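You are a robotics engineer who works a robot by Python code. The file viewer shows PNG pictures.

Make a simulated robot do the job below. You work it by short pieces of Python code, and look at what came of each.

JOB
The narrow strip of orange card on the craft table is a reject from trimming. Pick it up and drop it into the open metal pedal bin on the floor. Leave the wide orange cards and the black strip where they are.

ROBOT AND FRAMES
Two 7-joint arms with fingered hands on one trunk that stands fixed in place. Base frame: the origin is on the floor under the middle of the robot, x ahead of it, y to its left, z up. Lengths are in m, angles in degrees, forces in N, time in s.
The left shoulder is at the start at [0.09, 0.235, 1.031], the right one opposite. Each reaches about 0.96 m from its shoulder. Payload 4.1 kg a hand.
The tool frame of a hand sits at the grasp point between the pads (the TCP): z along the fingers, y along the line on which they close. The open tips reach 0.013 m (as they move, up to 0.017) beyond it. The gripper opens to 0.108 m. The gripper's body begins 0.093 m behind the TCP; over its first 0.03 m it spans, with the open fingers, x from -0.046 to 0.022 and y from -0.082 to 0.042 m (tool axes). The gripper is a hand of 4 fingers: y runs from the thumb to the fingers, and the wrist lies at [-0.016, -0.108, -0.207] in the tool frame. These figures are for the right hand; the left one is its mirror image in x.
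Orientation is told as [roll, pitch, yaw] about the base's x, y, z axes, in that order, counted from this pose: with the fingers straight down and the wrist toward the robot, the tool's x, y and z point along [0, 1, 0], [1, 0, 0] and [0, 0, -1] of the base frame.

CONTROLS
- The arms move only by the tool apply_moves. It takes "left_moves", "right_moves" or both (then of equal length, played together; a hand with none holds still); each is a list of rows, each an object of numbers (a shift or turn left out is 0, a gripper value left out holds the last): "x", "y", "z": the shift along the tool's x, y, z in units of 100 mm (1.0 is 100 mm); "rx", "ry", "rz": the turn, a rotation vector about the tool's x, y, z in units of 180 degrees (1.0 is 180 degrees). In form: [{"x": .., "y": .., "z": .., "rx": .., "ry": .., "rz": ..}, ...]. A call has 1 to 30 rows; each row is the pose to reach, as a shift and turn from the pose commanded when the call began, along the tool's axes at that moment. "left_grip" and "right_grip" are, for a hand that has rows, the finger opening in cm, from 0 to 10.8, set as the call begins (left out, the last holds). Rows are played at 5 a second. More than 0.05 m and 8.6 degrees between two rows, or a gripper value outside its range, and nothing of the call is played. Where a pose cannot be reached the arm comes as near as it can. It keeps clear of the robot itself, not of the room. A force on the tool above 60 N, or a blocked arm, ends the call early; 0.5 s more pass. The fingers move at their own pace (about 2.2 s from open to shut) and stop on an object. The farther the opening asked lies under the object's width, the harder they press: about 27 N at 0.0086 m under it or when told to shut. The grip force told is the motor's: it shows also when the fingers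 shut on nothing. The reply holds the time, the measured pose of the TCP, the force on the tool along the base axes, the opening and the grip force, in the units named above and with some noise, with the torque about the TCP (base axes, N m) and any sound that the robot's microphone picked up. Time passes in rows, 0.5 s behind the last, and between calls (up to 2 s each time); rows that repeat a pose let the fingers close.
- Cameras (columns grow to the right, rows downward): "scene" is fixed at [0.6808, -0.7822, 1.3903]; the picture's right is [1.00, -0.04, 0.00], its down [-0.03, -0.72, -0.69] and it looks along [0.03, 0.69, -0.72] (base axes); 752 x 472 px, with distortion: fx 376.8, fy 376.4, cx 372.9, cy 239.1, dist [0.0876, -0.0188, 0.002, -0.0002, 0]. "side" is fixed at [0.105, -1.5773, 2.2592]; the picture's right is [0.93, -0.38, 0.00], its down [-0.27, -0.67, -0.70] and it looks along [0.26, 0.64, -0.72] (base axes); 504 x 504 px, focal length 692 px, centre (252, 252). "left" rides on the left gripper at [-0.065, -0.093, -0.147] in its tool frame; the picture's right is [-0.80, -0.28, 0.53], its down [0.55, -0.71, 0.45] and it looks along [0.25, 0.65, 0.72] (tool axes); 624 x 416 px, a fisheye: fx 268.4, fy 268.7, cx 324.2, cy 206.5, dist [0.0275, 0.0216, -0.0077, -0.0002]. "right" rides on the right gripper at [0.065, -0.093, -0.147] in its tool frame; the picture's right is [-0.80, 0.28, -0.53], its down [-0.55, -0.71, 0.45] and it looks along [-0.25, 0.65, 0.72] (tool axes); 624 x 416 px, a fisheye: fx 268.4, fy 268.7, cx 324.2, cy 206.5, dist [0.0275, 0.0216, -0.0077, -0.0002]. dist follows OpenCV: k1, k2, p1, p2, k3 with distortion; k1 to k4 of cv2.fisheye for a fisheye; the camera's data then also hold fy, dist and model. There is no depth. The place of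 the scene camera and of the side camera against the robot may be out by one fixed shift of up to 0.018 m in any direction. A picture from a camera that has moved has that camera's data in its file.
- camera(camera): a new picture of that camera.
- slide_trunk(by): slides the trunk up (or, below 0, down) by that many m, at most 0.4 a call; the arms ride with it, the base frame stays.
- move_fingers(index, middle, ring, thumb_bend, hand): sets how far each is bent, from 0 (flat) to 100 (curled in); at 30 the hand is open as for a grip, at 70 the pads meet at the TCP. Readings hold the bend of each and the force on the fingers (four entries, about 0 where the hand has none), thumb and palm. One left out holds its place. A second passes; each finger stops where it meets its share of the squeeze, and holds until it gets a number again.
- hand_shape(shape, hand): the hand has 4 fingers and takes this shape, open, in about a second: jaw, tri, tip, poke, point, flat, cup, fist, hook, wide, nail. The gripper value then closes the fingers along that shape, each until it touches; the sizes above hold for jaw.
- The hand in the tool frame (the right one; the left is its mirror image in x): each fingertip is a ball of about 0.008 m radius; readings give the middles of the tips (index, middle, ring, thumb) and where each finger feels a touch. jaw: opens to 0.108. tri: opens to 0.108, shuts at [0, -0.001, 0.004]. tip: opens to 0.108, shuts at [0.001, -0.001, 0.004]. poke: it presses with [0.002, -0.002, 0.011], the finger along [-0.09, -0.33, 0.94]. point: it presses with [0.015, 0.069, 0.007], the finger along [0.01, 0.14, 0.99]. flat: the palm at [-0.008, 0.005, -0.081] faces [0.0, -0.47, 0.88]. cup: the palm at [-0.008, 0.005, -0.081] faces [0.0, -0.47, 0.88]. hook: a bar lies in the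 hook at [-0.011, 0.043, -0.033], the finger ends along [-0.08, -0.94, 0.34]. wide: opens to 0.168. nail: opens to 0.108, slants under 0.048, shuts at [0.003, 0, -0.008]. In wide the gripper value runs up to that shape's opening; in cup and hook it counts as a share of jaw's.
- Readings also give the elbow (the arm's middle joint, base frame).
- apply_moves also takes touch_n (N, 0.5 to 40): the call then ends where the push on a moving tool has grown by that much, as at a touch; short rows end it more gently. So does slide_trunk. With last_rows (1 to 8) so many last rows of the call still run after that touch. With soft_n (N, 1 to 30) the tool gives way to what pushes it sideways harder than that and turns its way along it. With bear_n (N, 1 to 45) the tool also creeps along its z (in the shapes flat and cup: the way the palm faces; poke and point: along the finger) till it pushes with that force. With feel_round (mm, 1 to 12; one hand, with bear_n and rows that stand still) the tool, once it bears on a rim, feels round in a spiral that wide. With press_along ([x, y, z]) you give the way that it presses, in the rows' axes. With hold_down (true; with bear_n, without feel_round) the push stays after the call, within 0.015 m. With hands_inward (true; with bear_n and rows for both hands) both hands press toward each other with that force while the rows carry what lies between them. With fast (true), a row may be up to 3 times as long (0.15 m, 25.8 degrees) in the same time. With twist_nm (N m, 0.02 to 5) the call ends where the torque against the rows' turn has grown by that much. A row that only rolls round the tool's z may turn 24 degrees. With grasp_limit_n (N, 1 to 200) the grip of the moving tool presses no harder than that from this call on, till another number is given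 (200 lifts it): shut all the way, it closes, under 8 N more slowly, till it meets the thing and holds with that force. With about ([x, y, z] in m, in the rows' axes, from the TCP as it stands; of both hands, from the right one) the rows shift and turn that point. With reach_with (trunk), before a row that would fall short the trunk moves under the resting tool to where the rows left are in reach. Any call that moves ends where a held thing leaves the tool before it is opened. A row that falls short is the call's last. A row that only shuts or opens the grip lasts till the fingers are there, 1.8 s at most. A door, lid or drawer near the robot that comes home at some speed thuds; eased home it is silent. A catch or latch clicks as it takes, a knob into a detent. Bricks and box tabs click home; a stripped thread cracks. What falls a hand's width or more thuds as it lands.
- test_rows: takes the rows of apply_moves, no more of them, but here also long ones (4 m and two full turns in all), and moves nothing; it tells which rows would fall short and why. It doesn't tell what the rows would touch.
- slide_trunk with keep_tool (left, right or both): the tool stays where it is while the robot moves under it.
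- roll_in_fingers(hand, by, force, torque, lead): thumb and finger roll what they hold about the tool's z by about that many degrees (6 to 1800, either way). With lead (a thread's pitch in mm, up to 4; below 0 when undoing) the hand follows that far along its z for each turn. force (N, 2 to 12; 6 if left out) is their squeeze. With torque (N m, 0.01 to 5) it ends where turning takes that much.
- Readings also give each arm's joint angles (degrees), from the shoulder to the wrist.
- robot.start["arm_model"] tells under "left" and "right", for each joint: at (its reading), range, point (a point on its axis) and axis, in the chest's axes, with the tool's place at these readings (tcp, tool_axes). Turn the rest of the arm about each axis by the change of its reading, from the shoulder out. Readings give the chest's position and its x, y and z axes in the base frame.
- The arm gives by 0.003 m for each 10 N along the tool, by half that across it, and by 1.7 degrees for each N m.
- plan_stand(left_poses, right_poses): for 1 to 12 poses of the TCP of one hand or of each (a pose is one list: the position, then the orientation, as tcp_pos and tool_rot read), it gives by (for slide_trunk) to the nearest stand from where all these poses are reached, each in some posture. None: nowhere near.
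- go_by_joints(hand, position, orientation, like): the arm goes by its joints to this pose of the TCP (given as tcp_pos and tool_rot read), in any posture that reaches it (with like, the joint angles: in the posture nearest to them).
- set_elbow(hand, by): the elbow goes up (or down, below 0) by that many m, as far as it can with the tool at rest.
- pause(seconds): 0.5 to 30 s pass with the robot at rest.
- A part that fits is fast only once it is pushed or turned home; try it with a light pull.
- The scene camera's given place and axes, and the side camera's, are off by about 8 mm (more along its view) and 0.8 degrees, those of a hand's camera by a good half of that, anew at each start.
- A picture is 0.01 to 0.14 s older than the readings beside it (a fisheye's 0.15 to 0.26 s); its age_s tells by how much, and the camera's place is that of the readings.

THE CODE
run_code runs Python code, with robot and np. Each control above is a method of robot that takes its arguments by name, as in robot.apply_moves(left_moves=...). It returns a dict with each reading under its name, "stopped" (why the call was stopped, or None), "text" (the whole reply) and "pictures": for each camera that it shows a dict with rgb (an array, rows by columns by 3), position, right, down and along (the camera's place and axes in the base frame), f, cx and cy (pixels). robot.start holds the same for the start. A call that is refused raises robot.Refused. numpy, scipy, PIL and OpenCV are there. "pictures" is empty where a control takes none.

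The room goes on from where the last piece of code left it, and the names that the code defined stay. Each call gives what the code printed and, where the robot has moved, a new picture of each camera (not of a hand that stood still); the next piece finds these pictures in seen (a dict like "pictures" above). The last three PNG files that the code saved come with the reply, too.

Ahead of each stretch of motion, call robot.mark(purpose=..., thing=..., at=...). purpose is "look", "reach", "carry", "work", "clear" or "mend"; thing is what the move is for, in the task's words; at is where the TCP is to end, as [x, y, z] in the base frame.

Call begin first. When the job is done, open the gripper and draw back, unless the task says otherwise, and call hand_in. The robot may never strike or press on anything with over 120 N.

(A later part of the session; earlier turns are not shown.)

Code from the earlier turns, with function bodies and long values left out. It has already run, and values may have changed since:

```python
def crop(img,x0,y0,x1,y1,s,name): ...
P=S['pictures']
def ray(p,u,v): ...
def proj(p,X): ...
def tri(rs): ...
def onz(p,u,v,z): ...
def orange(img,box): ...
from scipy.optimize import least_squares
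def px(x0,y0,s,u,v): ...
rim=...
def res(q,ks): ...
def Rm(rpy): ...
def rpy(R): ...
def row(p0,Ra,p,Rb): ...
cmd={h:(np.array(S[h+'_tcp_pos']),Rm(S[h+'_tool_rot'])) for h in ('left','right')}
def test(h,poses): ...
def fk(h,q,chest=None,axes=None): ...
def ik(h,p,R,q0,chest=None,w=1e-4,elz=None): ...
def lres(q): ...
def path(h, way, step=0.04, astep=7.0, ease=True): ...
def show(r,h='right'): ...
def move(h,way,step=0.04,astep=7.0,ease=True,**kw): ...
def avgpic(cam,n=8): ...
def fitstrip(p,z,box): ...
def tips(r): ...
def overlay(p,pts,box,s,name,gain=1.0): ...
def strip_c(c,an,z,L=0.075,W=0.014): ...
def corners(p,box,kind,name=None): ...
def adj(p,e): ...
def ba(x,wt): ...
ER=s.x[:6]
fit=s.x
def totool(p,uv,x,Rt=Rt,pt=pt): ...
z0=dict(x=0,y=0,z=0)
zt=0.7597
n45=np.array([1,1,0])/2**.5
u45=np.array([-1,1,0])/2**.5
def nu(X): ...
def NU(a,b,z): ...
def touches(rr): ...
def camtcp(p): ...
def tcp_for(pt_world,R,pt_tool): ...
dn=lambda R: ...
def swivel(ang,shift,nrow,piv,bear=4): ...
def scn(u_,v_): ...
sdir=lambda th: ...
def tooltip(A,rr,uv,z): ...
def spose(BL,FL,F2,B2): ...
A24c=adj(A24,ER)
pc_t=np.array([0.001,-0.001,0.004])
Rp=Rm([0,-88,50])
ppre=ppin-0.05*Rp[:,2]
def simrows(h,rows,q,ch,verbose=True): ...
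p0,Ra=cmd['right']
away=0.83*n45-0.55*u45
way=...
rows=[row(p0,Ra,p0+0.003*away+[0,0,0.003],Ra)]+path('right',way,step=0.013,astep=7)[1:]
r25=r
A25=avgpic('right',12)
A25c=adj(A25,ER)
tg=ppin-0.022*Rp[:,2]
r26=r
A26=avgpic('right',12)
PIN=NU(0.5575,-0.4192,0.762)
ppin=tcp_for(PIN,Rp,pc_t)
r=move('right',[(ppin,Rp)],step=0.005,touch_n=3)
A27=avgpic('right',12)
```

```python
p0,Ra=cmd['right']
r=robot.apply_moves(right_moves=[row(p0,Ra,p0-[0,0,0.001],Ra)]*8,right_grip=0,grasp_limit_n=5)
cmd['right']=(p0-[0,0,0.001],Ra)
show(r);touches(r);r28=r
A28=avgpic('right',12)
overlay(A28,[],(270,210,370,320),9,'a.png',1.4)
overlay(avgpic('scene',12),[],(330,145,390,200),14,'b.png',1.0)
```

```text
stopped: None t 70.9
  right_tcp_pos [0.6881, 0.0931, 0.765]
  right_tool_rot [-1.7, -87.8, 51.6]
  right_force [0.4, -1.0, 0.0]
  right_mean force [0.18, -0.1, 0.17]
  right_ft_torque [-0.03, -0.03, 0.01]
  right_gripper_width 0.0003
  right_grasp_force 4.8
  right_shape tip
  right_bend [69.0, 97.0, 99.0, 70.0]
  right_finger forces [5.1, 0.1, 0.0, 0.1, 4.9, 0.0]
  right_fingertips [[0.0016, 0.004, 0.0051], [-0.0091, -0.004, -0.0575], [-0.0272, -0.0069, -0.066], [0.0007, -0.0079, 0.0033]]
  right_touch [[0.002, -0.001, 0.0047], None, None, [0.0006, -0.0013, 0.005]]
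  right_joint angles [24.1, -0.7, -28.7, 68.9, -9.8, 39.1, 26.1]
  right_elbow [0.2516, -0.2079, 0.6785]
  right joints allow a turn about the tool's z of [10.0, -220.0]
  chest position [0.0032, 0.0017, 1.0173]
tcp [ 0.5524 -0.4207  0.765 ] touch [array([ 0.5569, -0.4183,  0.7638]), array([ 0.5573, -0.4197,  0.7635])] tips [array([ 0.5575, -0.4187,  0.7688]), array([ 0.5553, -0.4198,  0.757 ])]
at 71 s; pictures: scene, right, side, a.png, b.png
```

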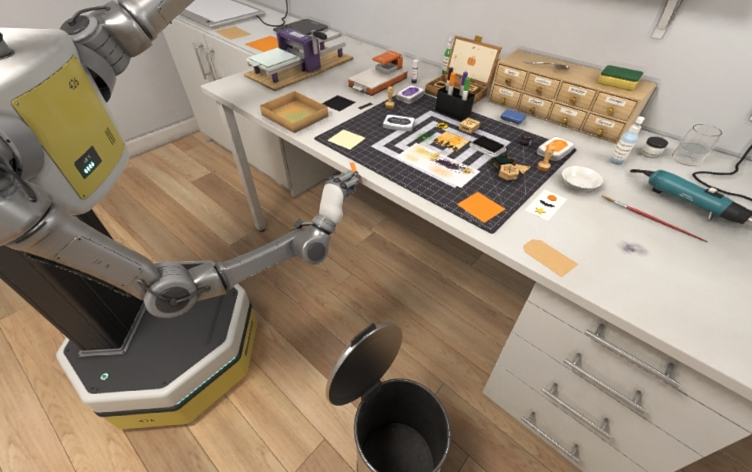

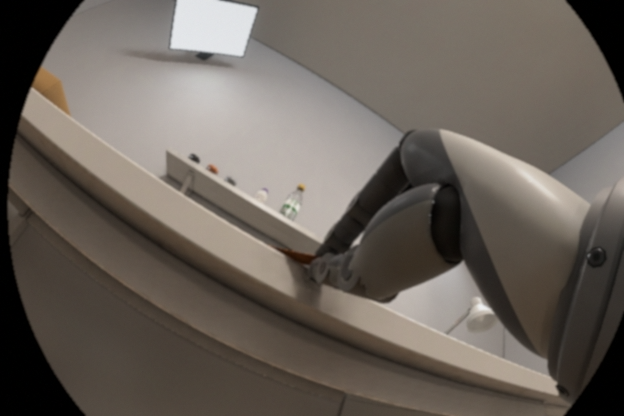

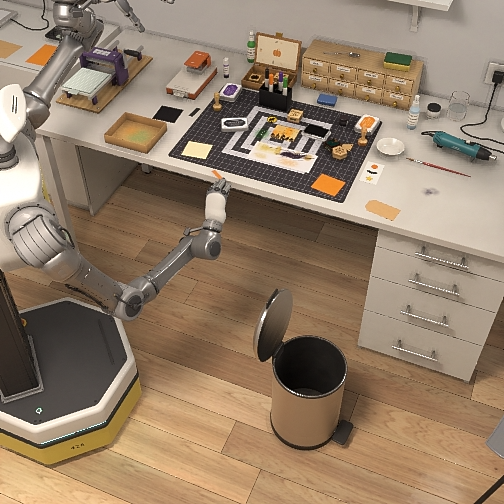

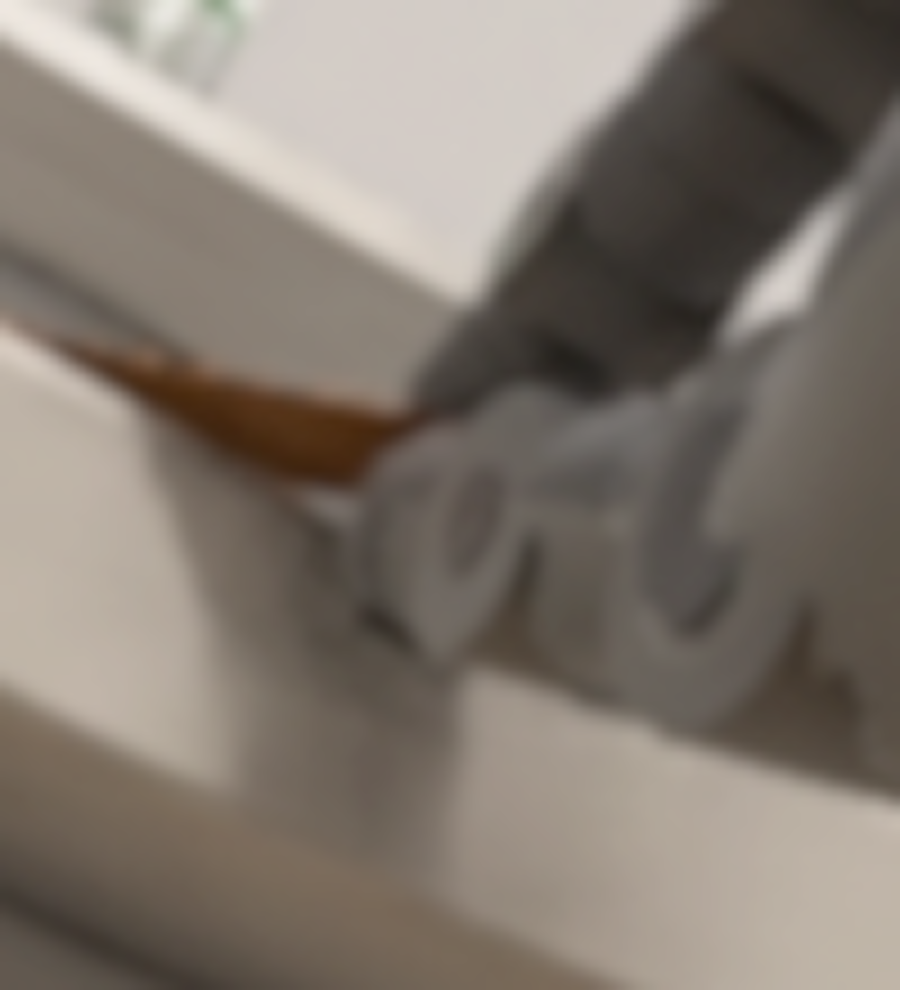

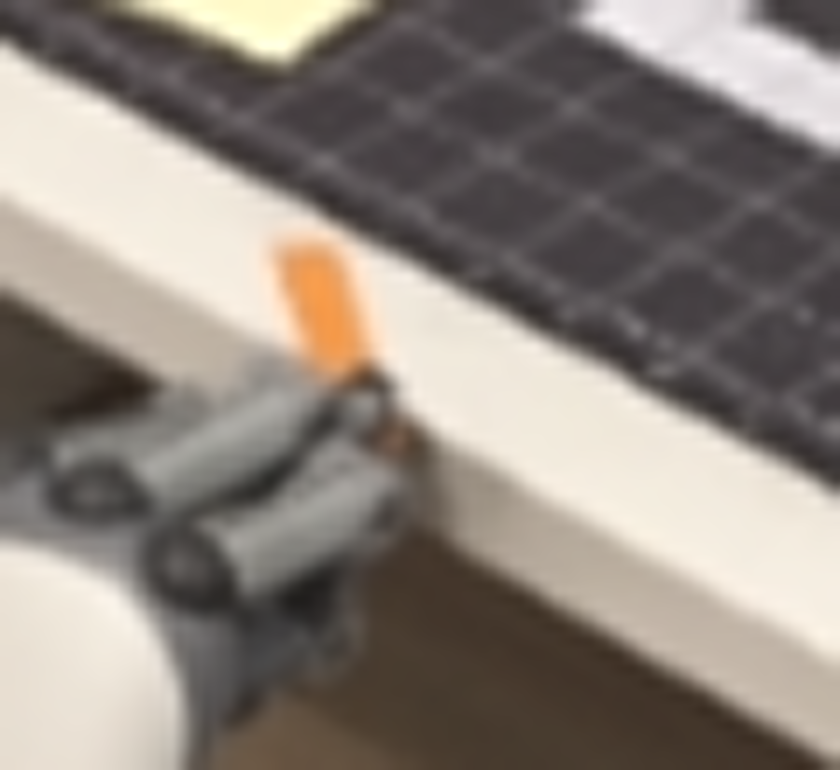

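```python
cmd['right']=(np.array(r28['right_tcp_pos']),Rp)
p0,Ra=cmd['right'];tg=p0+[0,0,0.035]
robot.mark(purpose='carry',thing='narrow strip of orange card',at=[0.80,-0.44,0.43])
r=move('right',[(tg,Ra)],step=0.01,ease=False);show(r);touches(r);r29=r
A29=avgpic('right',8)
overlay(A29,[],(250,200,370,320),8,'a.png',1.4)
overlay(avgpic('scene',8),[],(330,135,390,190),14,'b.png',1.0)
rim['left']=[px(500,120,6,*q) for q in [(255,320),(275,220),(340,160),(430,132),(530,155),(620,225)]]
PP={'right':adj(P['right'],ER),'left':adj(P['left'],fit[6:12]),'side':P['side']}
def res2(q,ks):
    return [np.hypot(*(onz(PP[k],u_,v_,q[2])[:2]-q[:2]))-q[3] for k in ks for u_,v_ in rim[k]]
for ks in (['right','left'],['right','side'],['right','left','side']):
    s=least_squares(res2,[0.78,-0.42,0.35,0.12],args=(ks,));print(ks,s.x,np.abs(s.fun).max())
```

```text
stopped: None t 72.2
  right_tcp_pos [0.6864, 0.0943, 0.799]
  right_tool_rot [4.9, -88.1, 45.1]
  right_force [0.1, 0.2, 0.2]
  right_ft_torque [-0.02, 0.02, 0.01]
  right_gripper_width 0.0003
  right_grasp_force 5.1
  right_shape tip
  right_bend [69.0, 99.0, 100.0, 70.0]
  right_finger forces [4.8, 0.1, 0.0, 0.1, 5.0, 0.0]
  right_fingertips [[0.0016, 0.004, 0.0051], [-0.0095, -0.003, -0.0613], [-0.027, -0.0062, -0.0689], [0.0007, -0.0079, 0.0033]]
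  right_touch [[0.0024, -0.0007, 0.0039], None, None, [0.001, -0.0022, 0.0039]]
  right_joint angles [24.1, -0.6, -27.6, 74.5, -12.6, 34.1, 29.6]
  right_elbow [0.2515, -0.2058, 0.6758]
  right joints allow a turn about the tool's z of [10.0, -230.0]
  chest position [0.0032, 0.0017, 1.0169]
tcp [ 0.552  -0.4187  0.799 ] touch [array([ 0.5557, -0.4159,  0.7982]), array([ 0.5558, -0.4173,  0.7967])] tips [array([ 0.5571, -0.4166,  0.8028]), array([ 0.555 , -0.4177,  0.791 ])]
['right', 'left'] [ 0.7833 -0.4187  0.3486  0.1193] 0.00435739385170654
['right', 'side'] [ 0.7847 -0.416   0.3433  0.1219] 0.006381635462750154
['right', 'left', 'side'] [ 0.7836 -0.418   0.347   0.1213] 0.005205678428449351
at 72 s; pictures: scene, right, side, a.png, b.png
```

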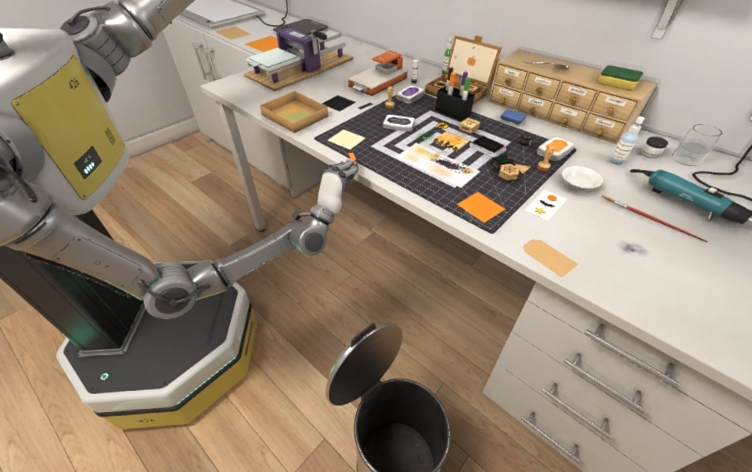

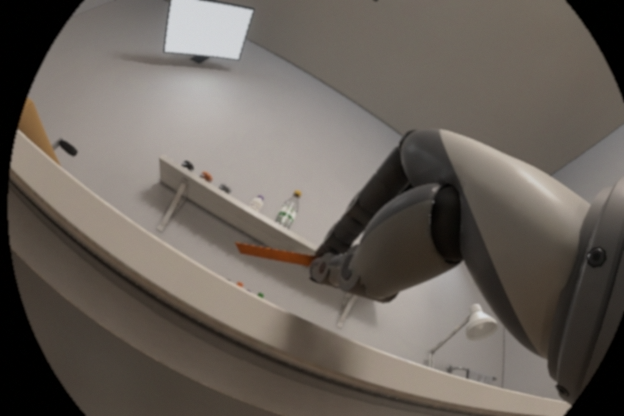

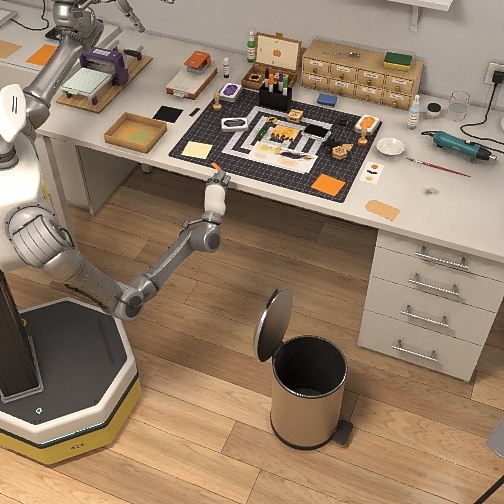

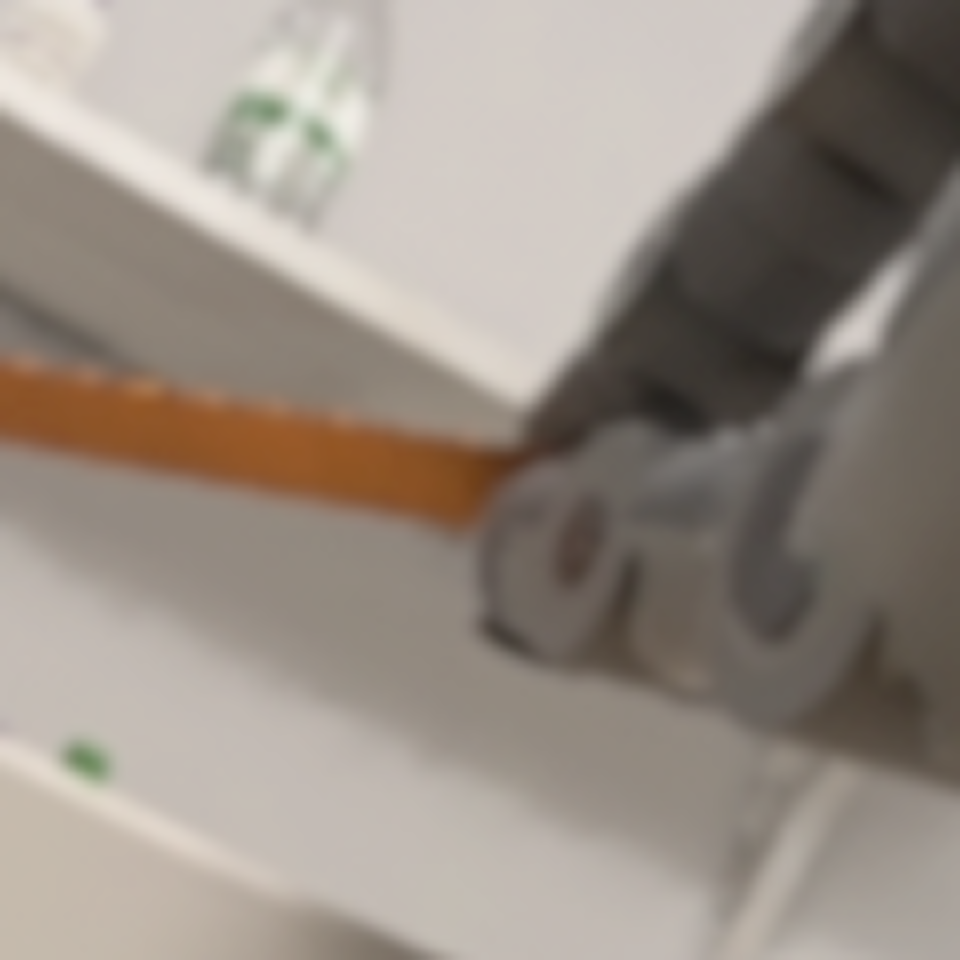

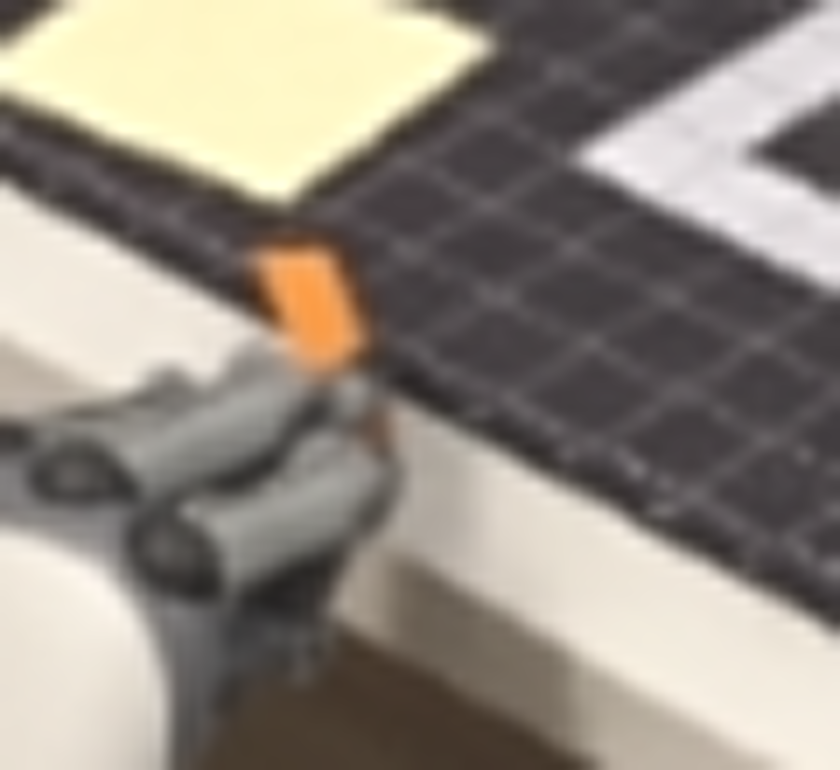

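```python
BIN=np.array([0.784,-0.418,0.347])
lc=np.array([0.692,-0.333,0.485]);ln=np.array([np.cos(np.radians(-47)),np.sin(np.radians(-47)),0.08]);ln/=np.linalg.norm(ln)
def dlid(X):
    d=X-lc;h=d@ln;rr=np.linalg.norm(d-h*ln);return np.hypot(max(rr-0.13,0),max(abs(h+0.01)-0.02,0))
def clear(q,ch):
    a,b,pts=fk('right',q,ch);seg=lambda A,B:min(dlid(A+(B-A)*s) for s in np.linspace(0,1,15))
    return dict(fore=round(seg(pts[3],pts[5]),3),hand=round(seg(pts[6],a),3),cam=round(dlid(a+b@[0.065,-0.093,-0.147]),3))
qn=np.array(r29['right_joint angles']);chn=np.array(r29['chest position'])
stripc=np.array([0.025,0,0.022])
cmd['right']=(np.array(r29['right_tcp_pos']),Rp)
for rr in ([0,-20,45],[0,-25,40],[0,-15,35]):
    Rb=Rm(rr);top=BIN+0.008*ln*[1,1,0]-Rb@stripc;top[2]=0.70
    way=[([0.665,0.0,0.83],Rm([0,-72,49])),([0.71,-0.24,0.81],Rm([0,-38,46])),(top,Rb)]
    rows=path('right',way,step=0.036,astep=5.5);print(rr,top,len(rows))
    qs=simrows('right',rows,qn,chn,verbose=(rr[1]==-20))
    print(qs[-1].round(0),np.linalg.norm(fk('right',qs[-1],chn)[0]-top),{k:min(clear(q,chn)[k] for q in qs) for k in('fore','hand','cam')},[clear(qs[-1],chn-[0,0,d]) for d in(0.14,0.28)])
    print(robot.test_rows(right_moves=rows)['text'].split('\n')[0])
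```

```text
[0, -20, 45] [ 0.8018 -0.4468  0.7   ] 19
[ 23.   3. -29.  81. -14.  28.  33.] 0.0 [ 0.25 -0.23  0.67]
[ 22.  10. -30.  90. -16.  19.  40.] 0.0 [ 0.24 -0.28  0.67]
[ 22.  18. -33.  97. -16.  11.  46.] 0.0 [ 0.25 -0.33  0.69]
[ 23.  26. -35. 101. -15.   6.  51.] 0.0 [ 0.25 -0.37  0.71]
[ 25.  34. -36. 103. -13.   3.  56.] 0.0 [ 0.26 -0.42  0.73]
[ 27.  42. -39. 104. -10.   2.  60.] 0.0 [ 0.26 -0.46  0.77]
[ 29.  49. -42. 105.  -7.   2.  63.] 0.0 [ 0.26 -0.5   0.8 ]
[ 32.  56. -45. 104.  -4.   3.  66.] 0.0 [ 0.27 -0.52  0.85]
[ 36.  62. -51. 102.  -2.   5.  69.] 0.0 [ 0.27 -0.54  0.89]
[ 42.  68. -57.  99.   0.   8.  72.] 0.0 [ 0.27 -0.56  0.93]
[ 47.  71. -65.  96.   1.  11.  75.] 0.0 [ 0.28 -0.56  0.96]
[ 50.  73. -69.  91.   2.  16.  76.] 0.0 [ 0.28 -0.56  0.97]
[ 53.  73. -74.  85.   2.  21.  77.] 0.0 [ 0.29 -0.56  0.98]
[ 56.  72. -78.  78.   1.  26.  78.] 0.0 [ 0.29 -0.55  0.99]
[ 58.  70. -82.  70.   1.  31.  79.] 0.0 [ 0.31 -0.55  0.99]
[ 60.  67. -86.  60.   1.  37.  80.] 0.0 [ 0.32 -0.53  0.98]
[ 61.  62. -89.  48.   2.  44.  80.] 0.0 [ 0.35 -0.51  0.97]
[ 62.  57. -93.  36.   3.  51.  80.] 0.0 [ 0.36 -0.49  0.95]
[ 62.  53. -95.  26.   4.  56.  80.] 0.0 [ 0.38 -0.47  0.94]
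[ 62.  53. -95.  26.   4.  56.  80.] 0.003759985180759231 {'fore': np.float64(0.256), 'hand': np.float64(0.16), 'cam': np.float64(0.241)} [{'fore': np.float64(0.223), 'hand': np.float64(0.151), 'cam': np.float64(0.137)}, {'fore': np.float64(0.142), 'hand': np.float64(0.14), 'cam': np.float64(0.089)}]
every row is in reach
[0, -25, 40] [ 0.7984 -0.449   0.7   ] 19
[ 57.  59. -86.  40.   5.  45.  77.] 0.0037565840393513914 {'fore': np.float64(0.256), 'hand': np.float64(0.16), 'cam': np.float64(0.228)} [{'fore': np.float64(0.221), 'hand': np.float64(0.15), 'cam': np.float64(0.123)}, {'fore': np.float64(0.152), 'hand': np.float64(0.139), 'cam': np.float64(0.076)}]
every row is in reach
[0, -15, 35] [ 0.7991 -0.4476  0.7   ] 19
[  66.   61. -100.   46.    2.   36.   89.] 0.003756478626173066 {'fore': np.float64(0.256), 'hand': np.float64(0.16), 'cam': np.float64(0.236)} [{'fore': np.float64(0.221), 'hand': np.float64(0.15), 'cam': np.float64(0.121)}, {'fore': np.float64(0.143), 'hand': np.float64(0.139), 'cam': np.float64(0.066)}]
every row is in reach
at 72 s; pictures: scene, side
```

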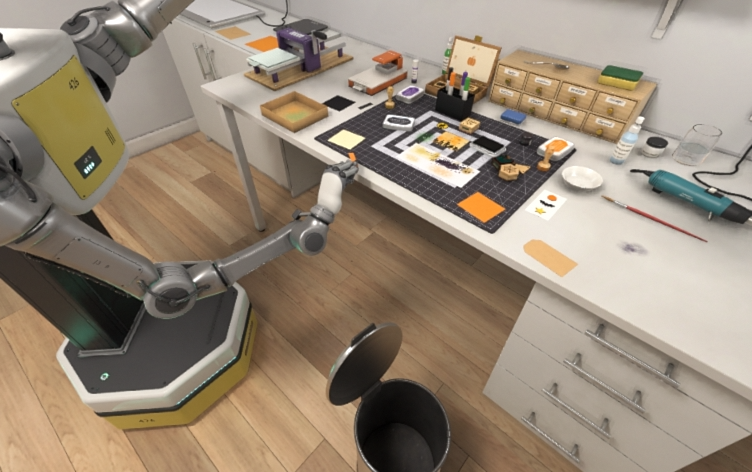

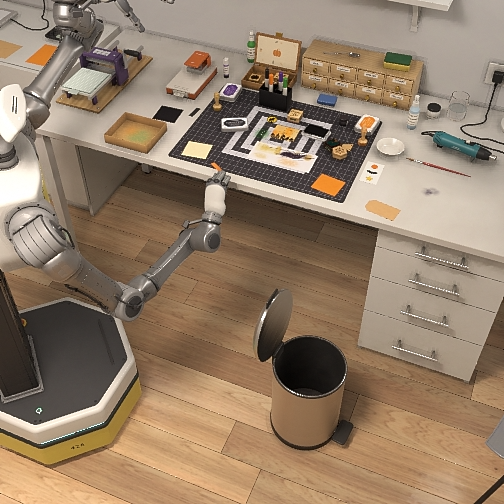

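```python
Rb=Rm([0,-22,43]);top=BIN+0.008*ln*[1,1,0]-Rb@stripc;top[2]=0.70
way=[([0.665,0.0,0.83],Rm([0,-72,49])),([0.71,-0.24,0.81],Rm([0,-38,46])),(top,Rb)]
robot.mark(purpose='carry',thing='narrow strip of orange card',at=[float(top[0]),float(top[1]),0.425])
r=move('right',way,step=0.033,astep=5.0);show(r);r30=r;print(r['left_elbow'],r['left_tcp_pos'])
A30=avgpic('right',6)
ring=[BIN+0.12*np.array([np.cos(a),np.sin(a),0]) for a in np.linspace(0,6.28,24)]
sc_=np.array(r['right_tcp_pos'])+Rb@stripc
overlay(adj(A30,ER),ring+[[sc_[0],sc_[1],0.347]],(100,100,450,416),3,'a.png',1.3)
print(clear(r['right_joint angles'],np.array(r['chest position'])-[0,0,0.275]))
```

```text
stopped: None t 77.4
  right_tcp_pos [0.8021, -0.4473, 0.6983]
  right_tool_rot [0.5, -22.2, 42.9]
  right_force [-0.4, -0.2, -0.3]
  right_ft_torque [-0.01, -0.01, 0.05]
  right_gripper_width 0.0003
  right_grasp_force 4.9
  right_shape tip
  right_bend [69.0, 99.0, 100.0, 70.0]
  right_finger forces [5.3, 0.0, 0.1, 0.0, 5.2, 0.0]
  right_fingertips [[0.0016, 0.004, 0.0051], [-0.0095, -0.003, -0.0613], [-0.027, -0.0062, -0.0689], [0.0007, -0.0079, 0.0033]]
  right_touch [[0.0022, -0.0009, 0.004], None, None, [0.0017, -0.0012, 0.0041]]
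  right_joint angles [59.7, 54.9, -89.5, 31.7, 2.8, 51.7, 79.3]
  right_elbow [0.3666, -0.4839, 0.9328]
  right joints allow a turn about the tool's z of [160.0, 0.0]
  chest position [0.0045, -0.0015, 1.0156]
[0.3715, 0.446, 1.1936] [0.5265, 0.1203, 1.3705]
{'fore': np.float64(0.15), 'hand': np.float64(0.142), 'cam': np.float64(0.088)}
at 77 s; pictures: scene, right, side, a.png
```

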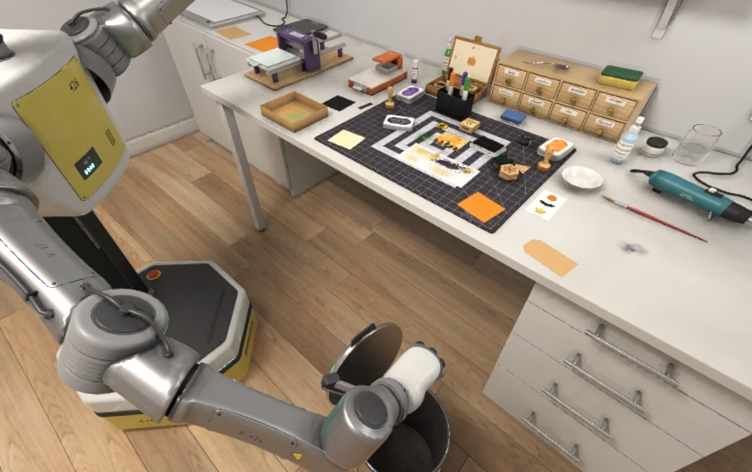

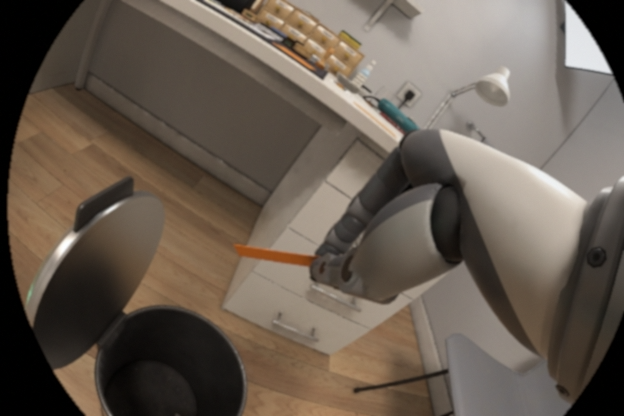

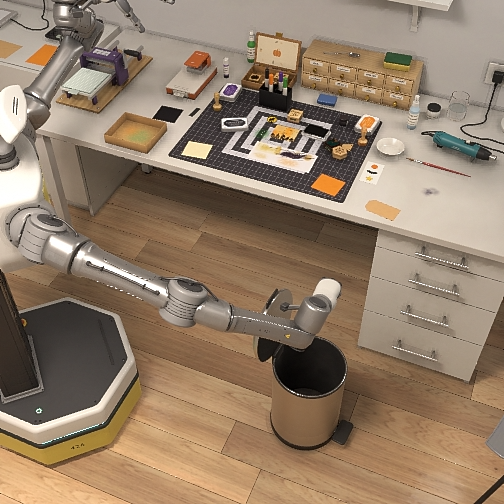

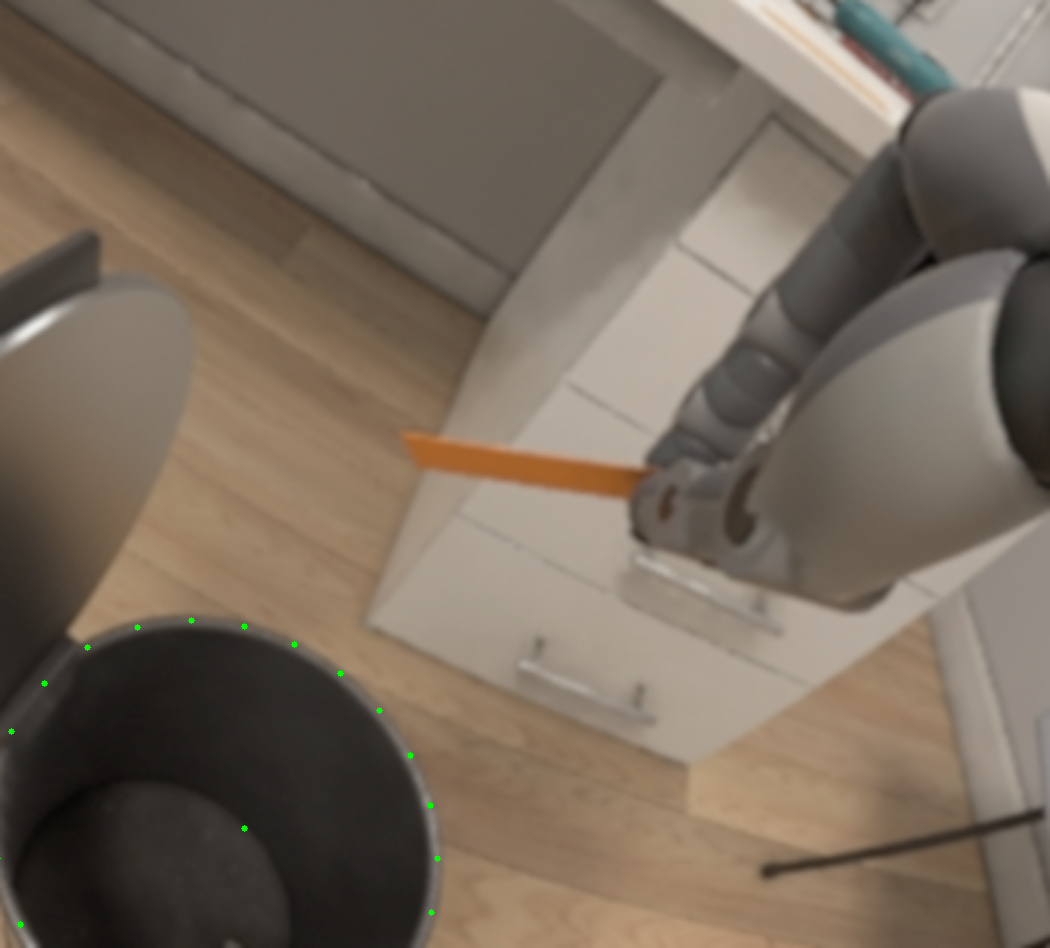

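```python
r=robot.slide_trunk(by=-0.275);show(r);r31=r;print(r['left_elbow'],r['left_tcp_pos'],r['left_force'])
cmd['right']=(np.array(r['right_tcp_pos']),Rb)
```

```text
stopped: None t 81.2
  right_tcp_pos [0.8022, -0.4468, 0.4233]
  right_tool_rot [0.5, -22.2, 42.9]
  right_force [-0.8, 0.2, -0.2]
  right_ft_torque [0.01, -0.01, 0.04]
  right_gripper_width 0.0003
  right_grasp_force 5.4
  right_shape tip
  right_bend [69.0, 99.0, 100.0, 70.0]
  right_finger forces [4.6, 0.0, 0.0, 0.1, 4.5, 0.1]
  right_fingertips [[0.002, 0.0046, 0.0049], [-0.0095, -0.003, -0.0613], [-0.027, -0.0062, -0.0689], [0.0008, -0.0072, 0.0026]]
  right_touch [[0.0023, -0.0005, 0.0033], None, None, [0.0014, -0.0006, 0.004]]
  right_joint angles [60.1, 54.9, -91.4, 32.2, 4.8, 51.3, 78.5]
  right_elbow [0.3654, -0.4828, 0.6636]
  chest position [0.0038, -0.0006, 0.7432]
[0.3726, 0.444, 0.9198] [0.5254, 0.1211, 1.0959] [-0.6, 0.7, 0.2]
at 81 s; pictures: scene, right, left, side
```

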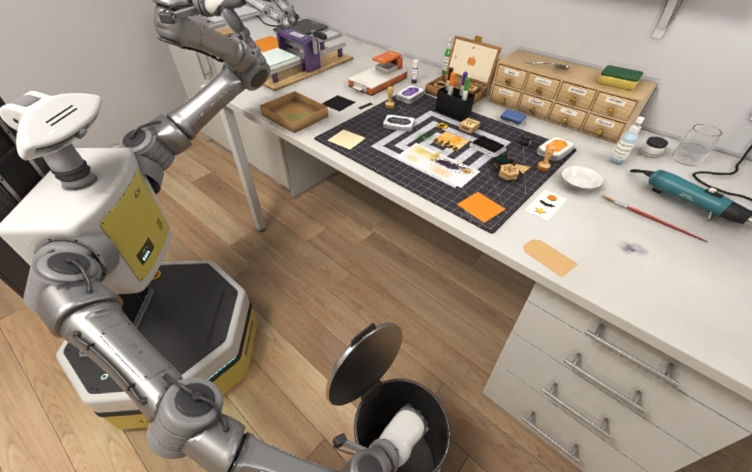

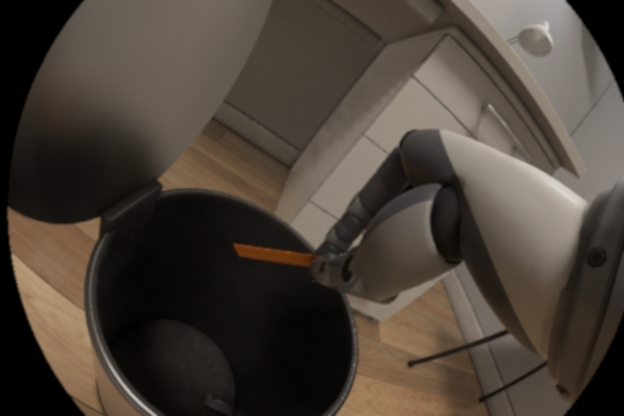

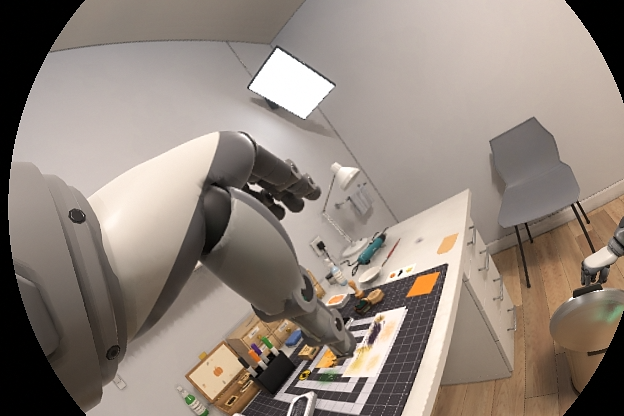

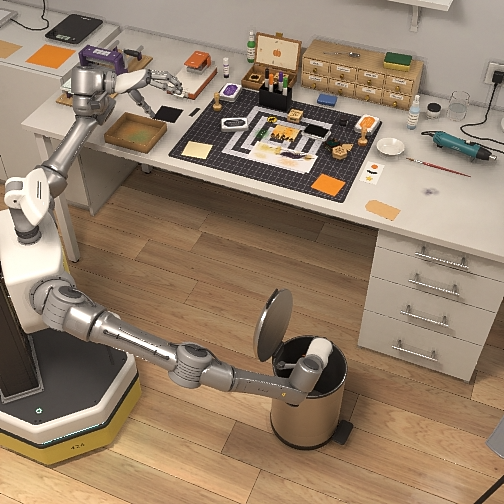

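```python
robot.mark(purpose='clear',thing='narrow strip of orange card',at=[float(v) for v in cmd['right'][0]])
r=robot.apply_moves(right_moves=[z0],right_grip=7.0);print(r['text'][:100]);show(r)
A32=avgpic('right',8)
overlay(A32,[],(70,180,370,416),3,'a.png',1.8)
```

```text
time: 83.8
left_tcp_pos: [0.5282, 0.1206, 1.0952]
left_tool_rot: [-0.3, -45.0, -19.8]
left_force: [0
stopped: None t 83.8
  right_tcp_pos [0.8011, -0.4472, 0.4233]
  right_tool_rot [0.5, -22.2, 42.9]
  right_force [-0.3, 0.4, 0.0]
  right_mean force [-0.09, 0.0, 0.02]
  right_ft_torque [-0.04, -0.02, 0.0]
  right_gripper_width 0.0733
  right_grasp_force 0.1
  right_shape tip
  right_bend [44.0, 93.0, 95.0, 42.0]
  right_finger forces [0.0, 0.0, 0.0, 0.0, 0.0, 0.0]
  right_fingertips [[-0.0002, 0.0422, 0.005], [-0.0091, -0.0038, -0.0506], [-0.0272, -0.0086, -0.0599], [-0.0054, -0.0433, 0.0022]]
  right_joint angles [60.2, 54.7, -91.5, 31.6, 4.9, 51.7, 78.5]
  right_elbow [0.3692, -0.4832, 0.6625]
  right joints allow a turn about the tool's z of [170.0, 0.0]
  chest position [0.0037, -0.0006, 0.7432]
at 84 s; pictures: scene, right, side, a.png
```

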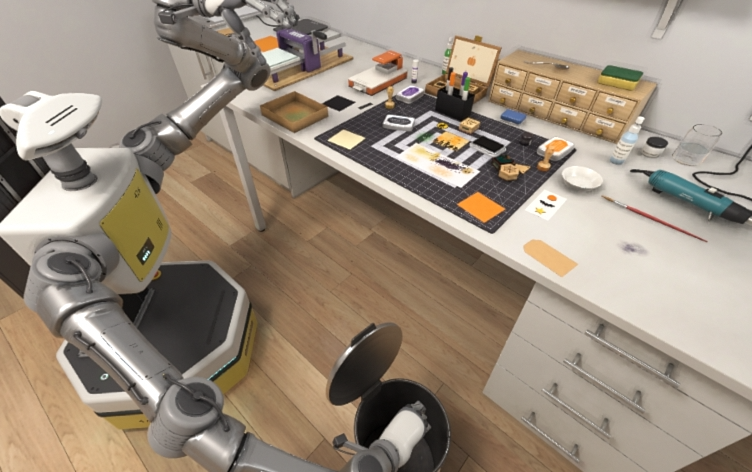

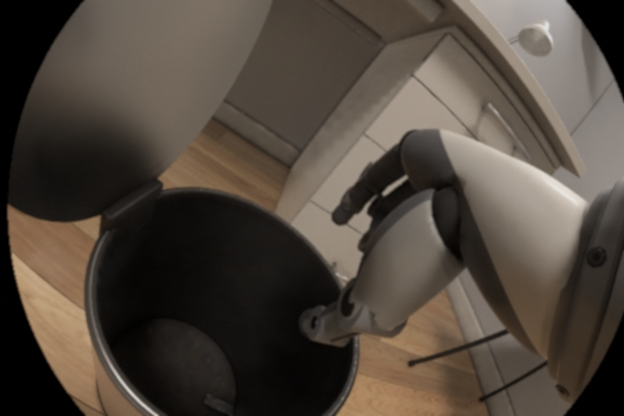

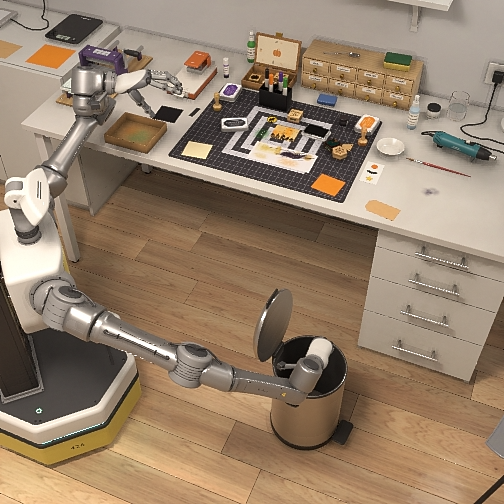

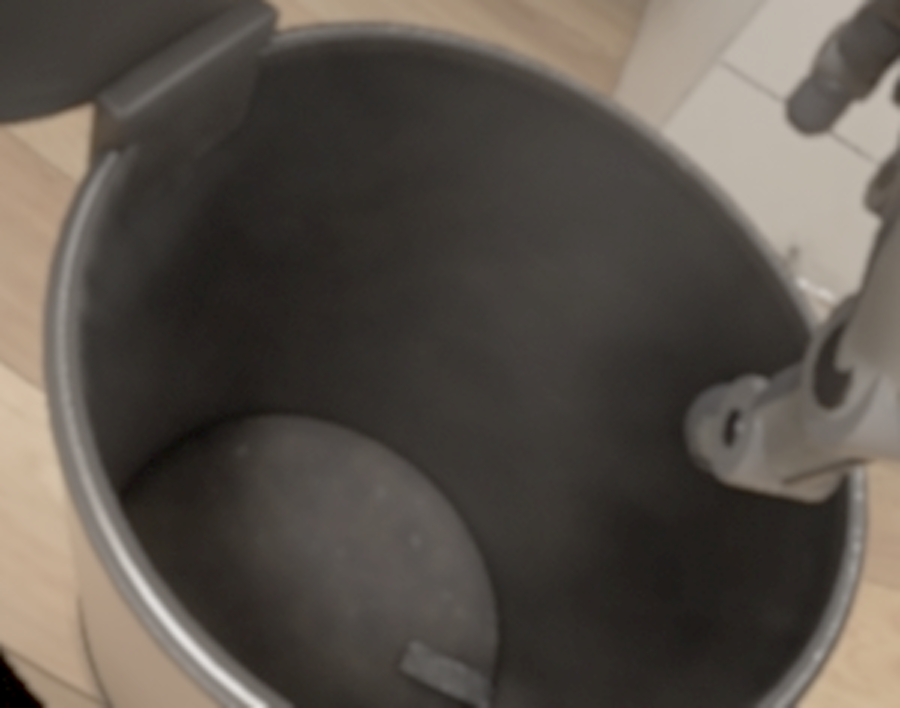

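```python
print([l for l in r['text'].split('\n') if 'sound' in l.lower() or 'heard' in l.lower() or 'thud' in l.lower()], [k for k in r if not k.startswith(('left','right'))])
sA=avgpic('scene',8);sB=avgpic('side',8);lA=avgpic('left',4)
overlay(sA,[],(290,330,520,472),4,'a.png',1.5)
overlay(sB,[],(200,280,440,504),4,'b.png',1.2)
overlay(lA,[],(500,200,624,416),4,'c.png',1.2)
```

```text
['heard: thud'] ['stopped', 'text', 'time', 'trunk travel left (down, up)', 'chest position', 'chest axes', 'heard', 'pictures']
at 84 s; pictures: a.png, b.png, c.png
```

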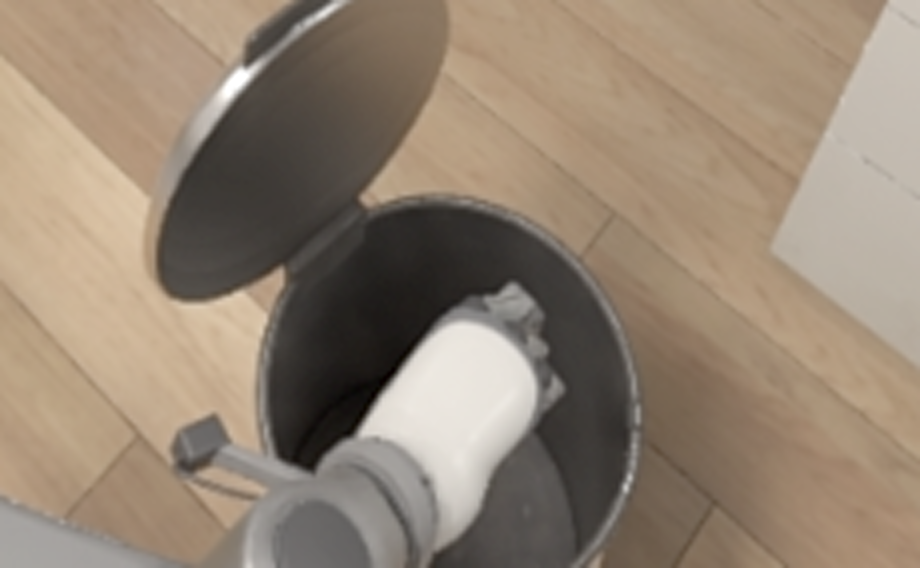

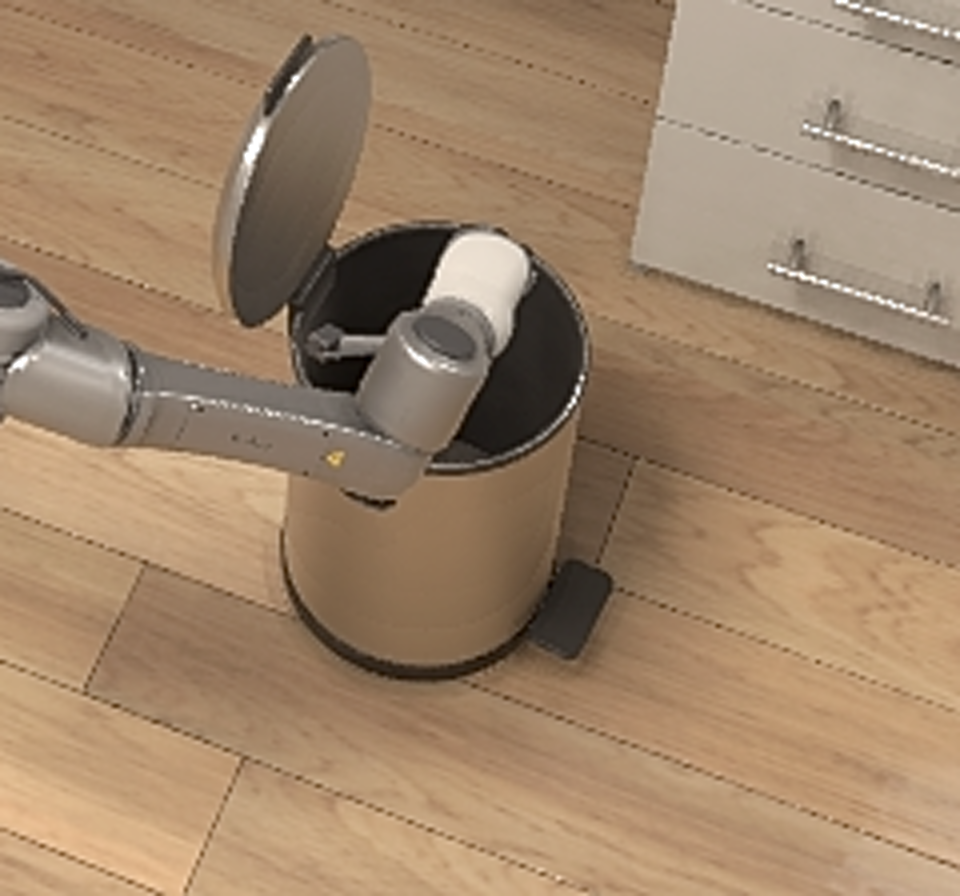

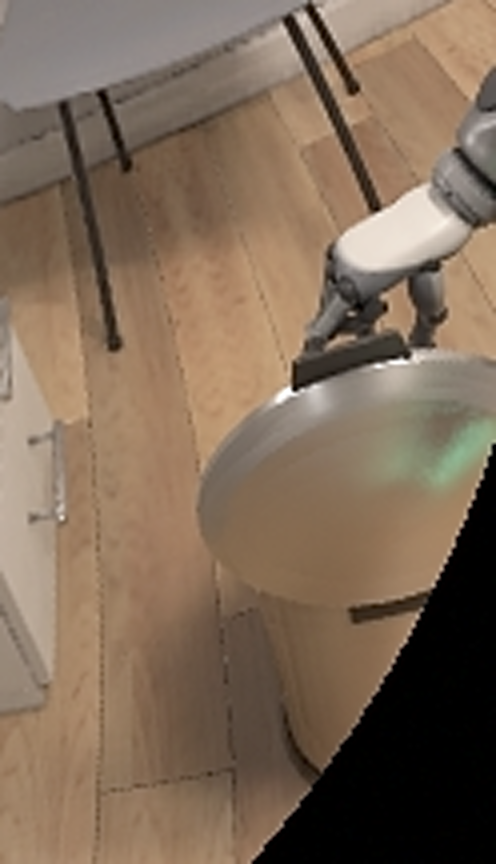

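```python
robot.mark(purpose='clear',thing='open metal pedal bin',at=[0.802,-0.447,0.70])
r=robot.slide_trunk(by=0.275);show(r);r33=r
cmd['right']=(np.array(r['right_tcp_pos']),Rb)
A33=avgpic('right',8)
overlay(A33,[],(80,290,260,416),5,'a.png',1.8)
overlay(avgpic('scene',8),[],(330,370,470,472),7,'b.png',1.8)
```

```text
stopped: None t 88.2
  right_tcp_pos [0.8028, -0.4476, 0.6975]
  right_tool_rot [0.5, -22.2, 42.9]
  right_force [0.1, -0.7, 0.5]
  right_ft_torque [0.0, 0.01, 0.0]
  right_gripper_width 0.0733
  right_grasp_force 0.1
  right_shape tip
  right_bend [44.0, 93.0, 95.0, 42.0]
  right_finger forces [0.1, 0.0, 0.0, 0.1, 0.0, 0.0]
  right_fingertips [[-0.0002, 0.0422, 0.005], [-0.0091, -0.0038, -0.0506], [-0.0272, -0.0086, -0.0599], [-0.0054, -0.0433, 0.0022]]
  right_joint angles [60.0, 54.8, -91.0, 31.8, 4.4, 51.6, 78.6]
  right_elbow [0.3685, -0.4857, 0.9323]
  chest position [0.0041, -0.0019, 1.0172]
at 88 s; pictures: scene, right, left, side, a.png, b.png
```

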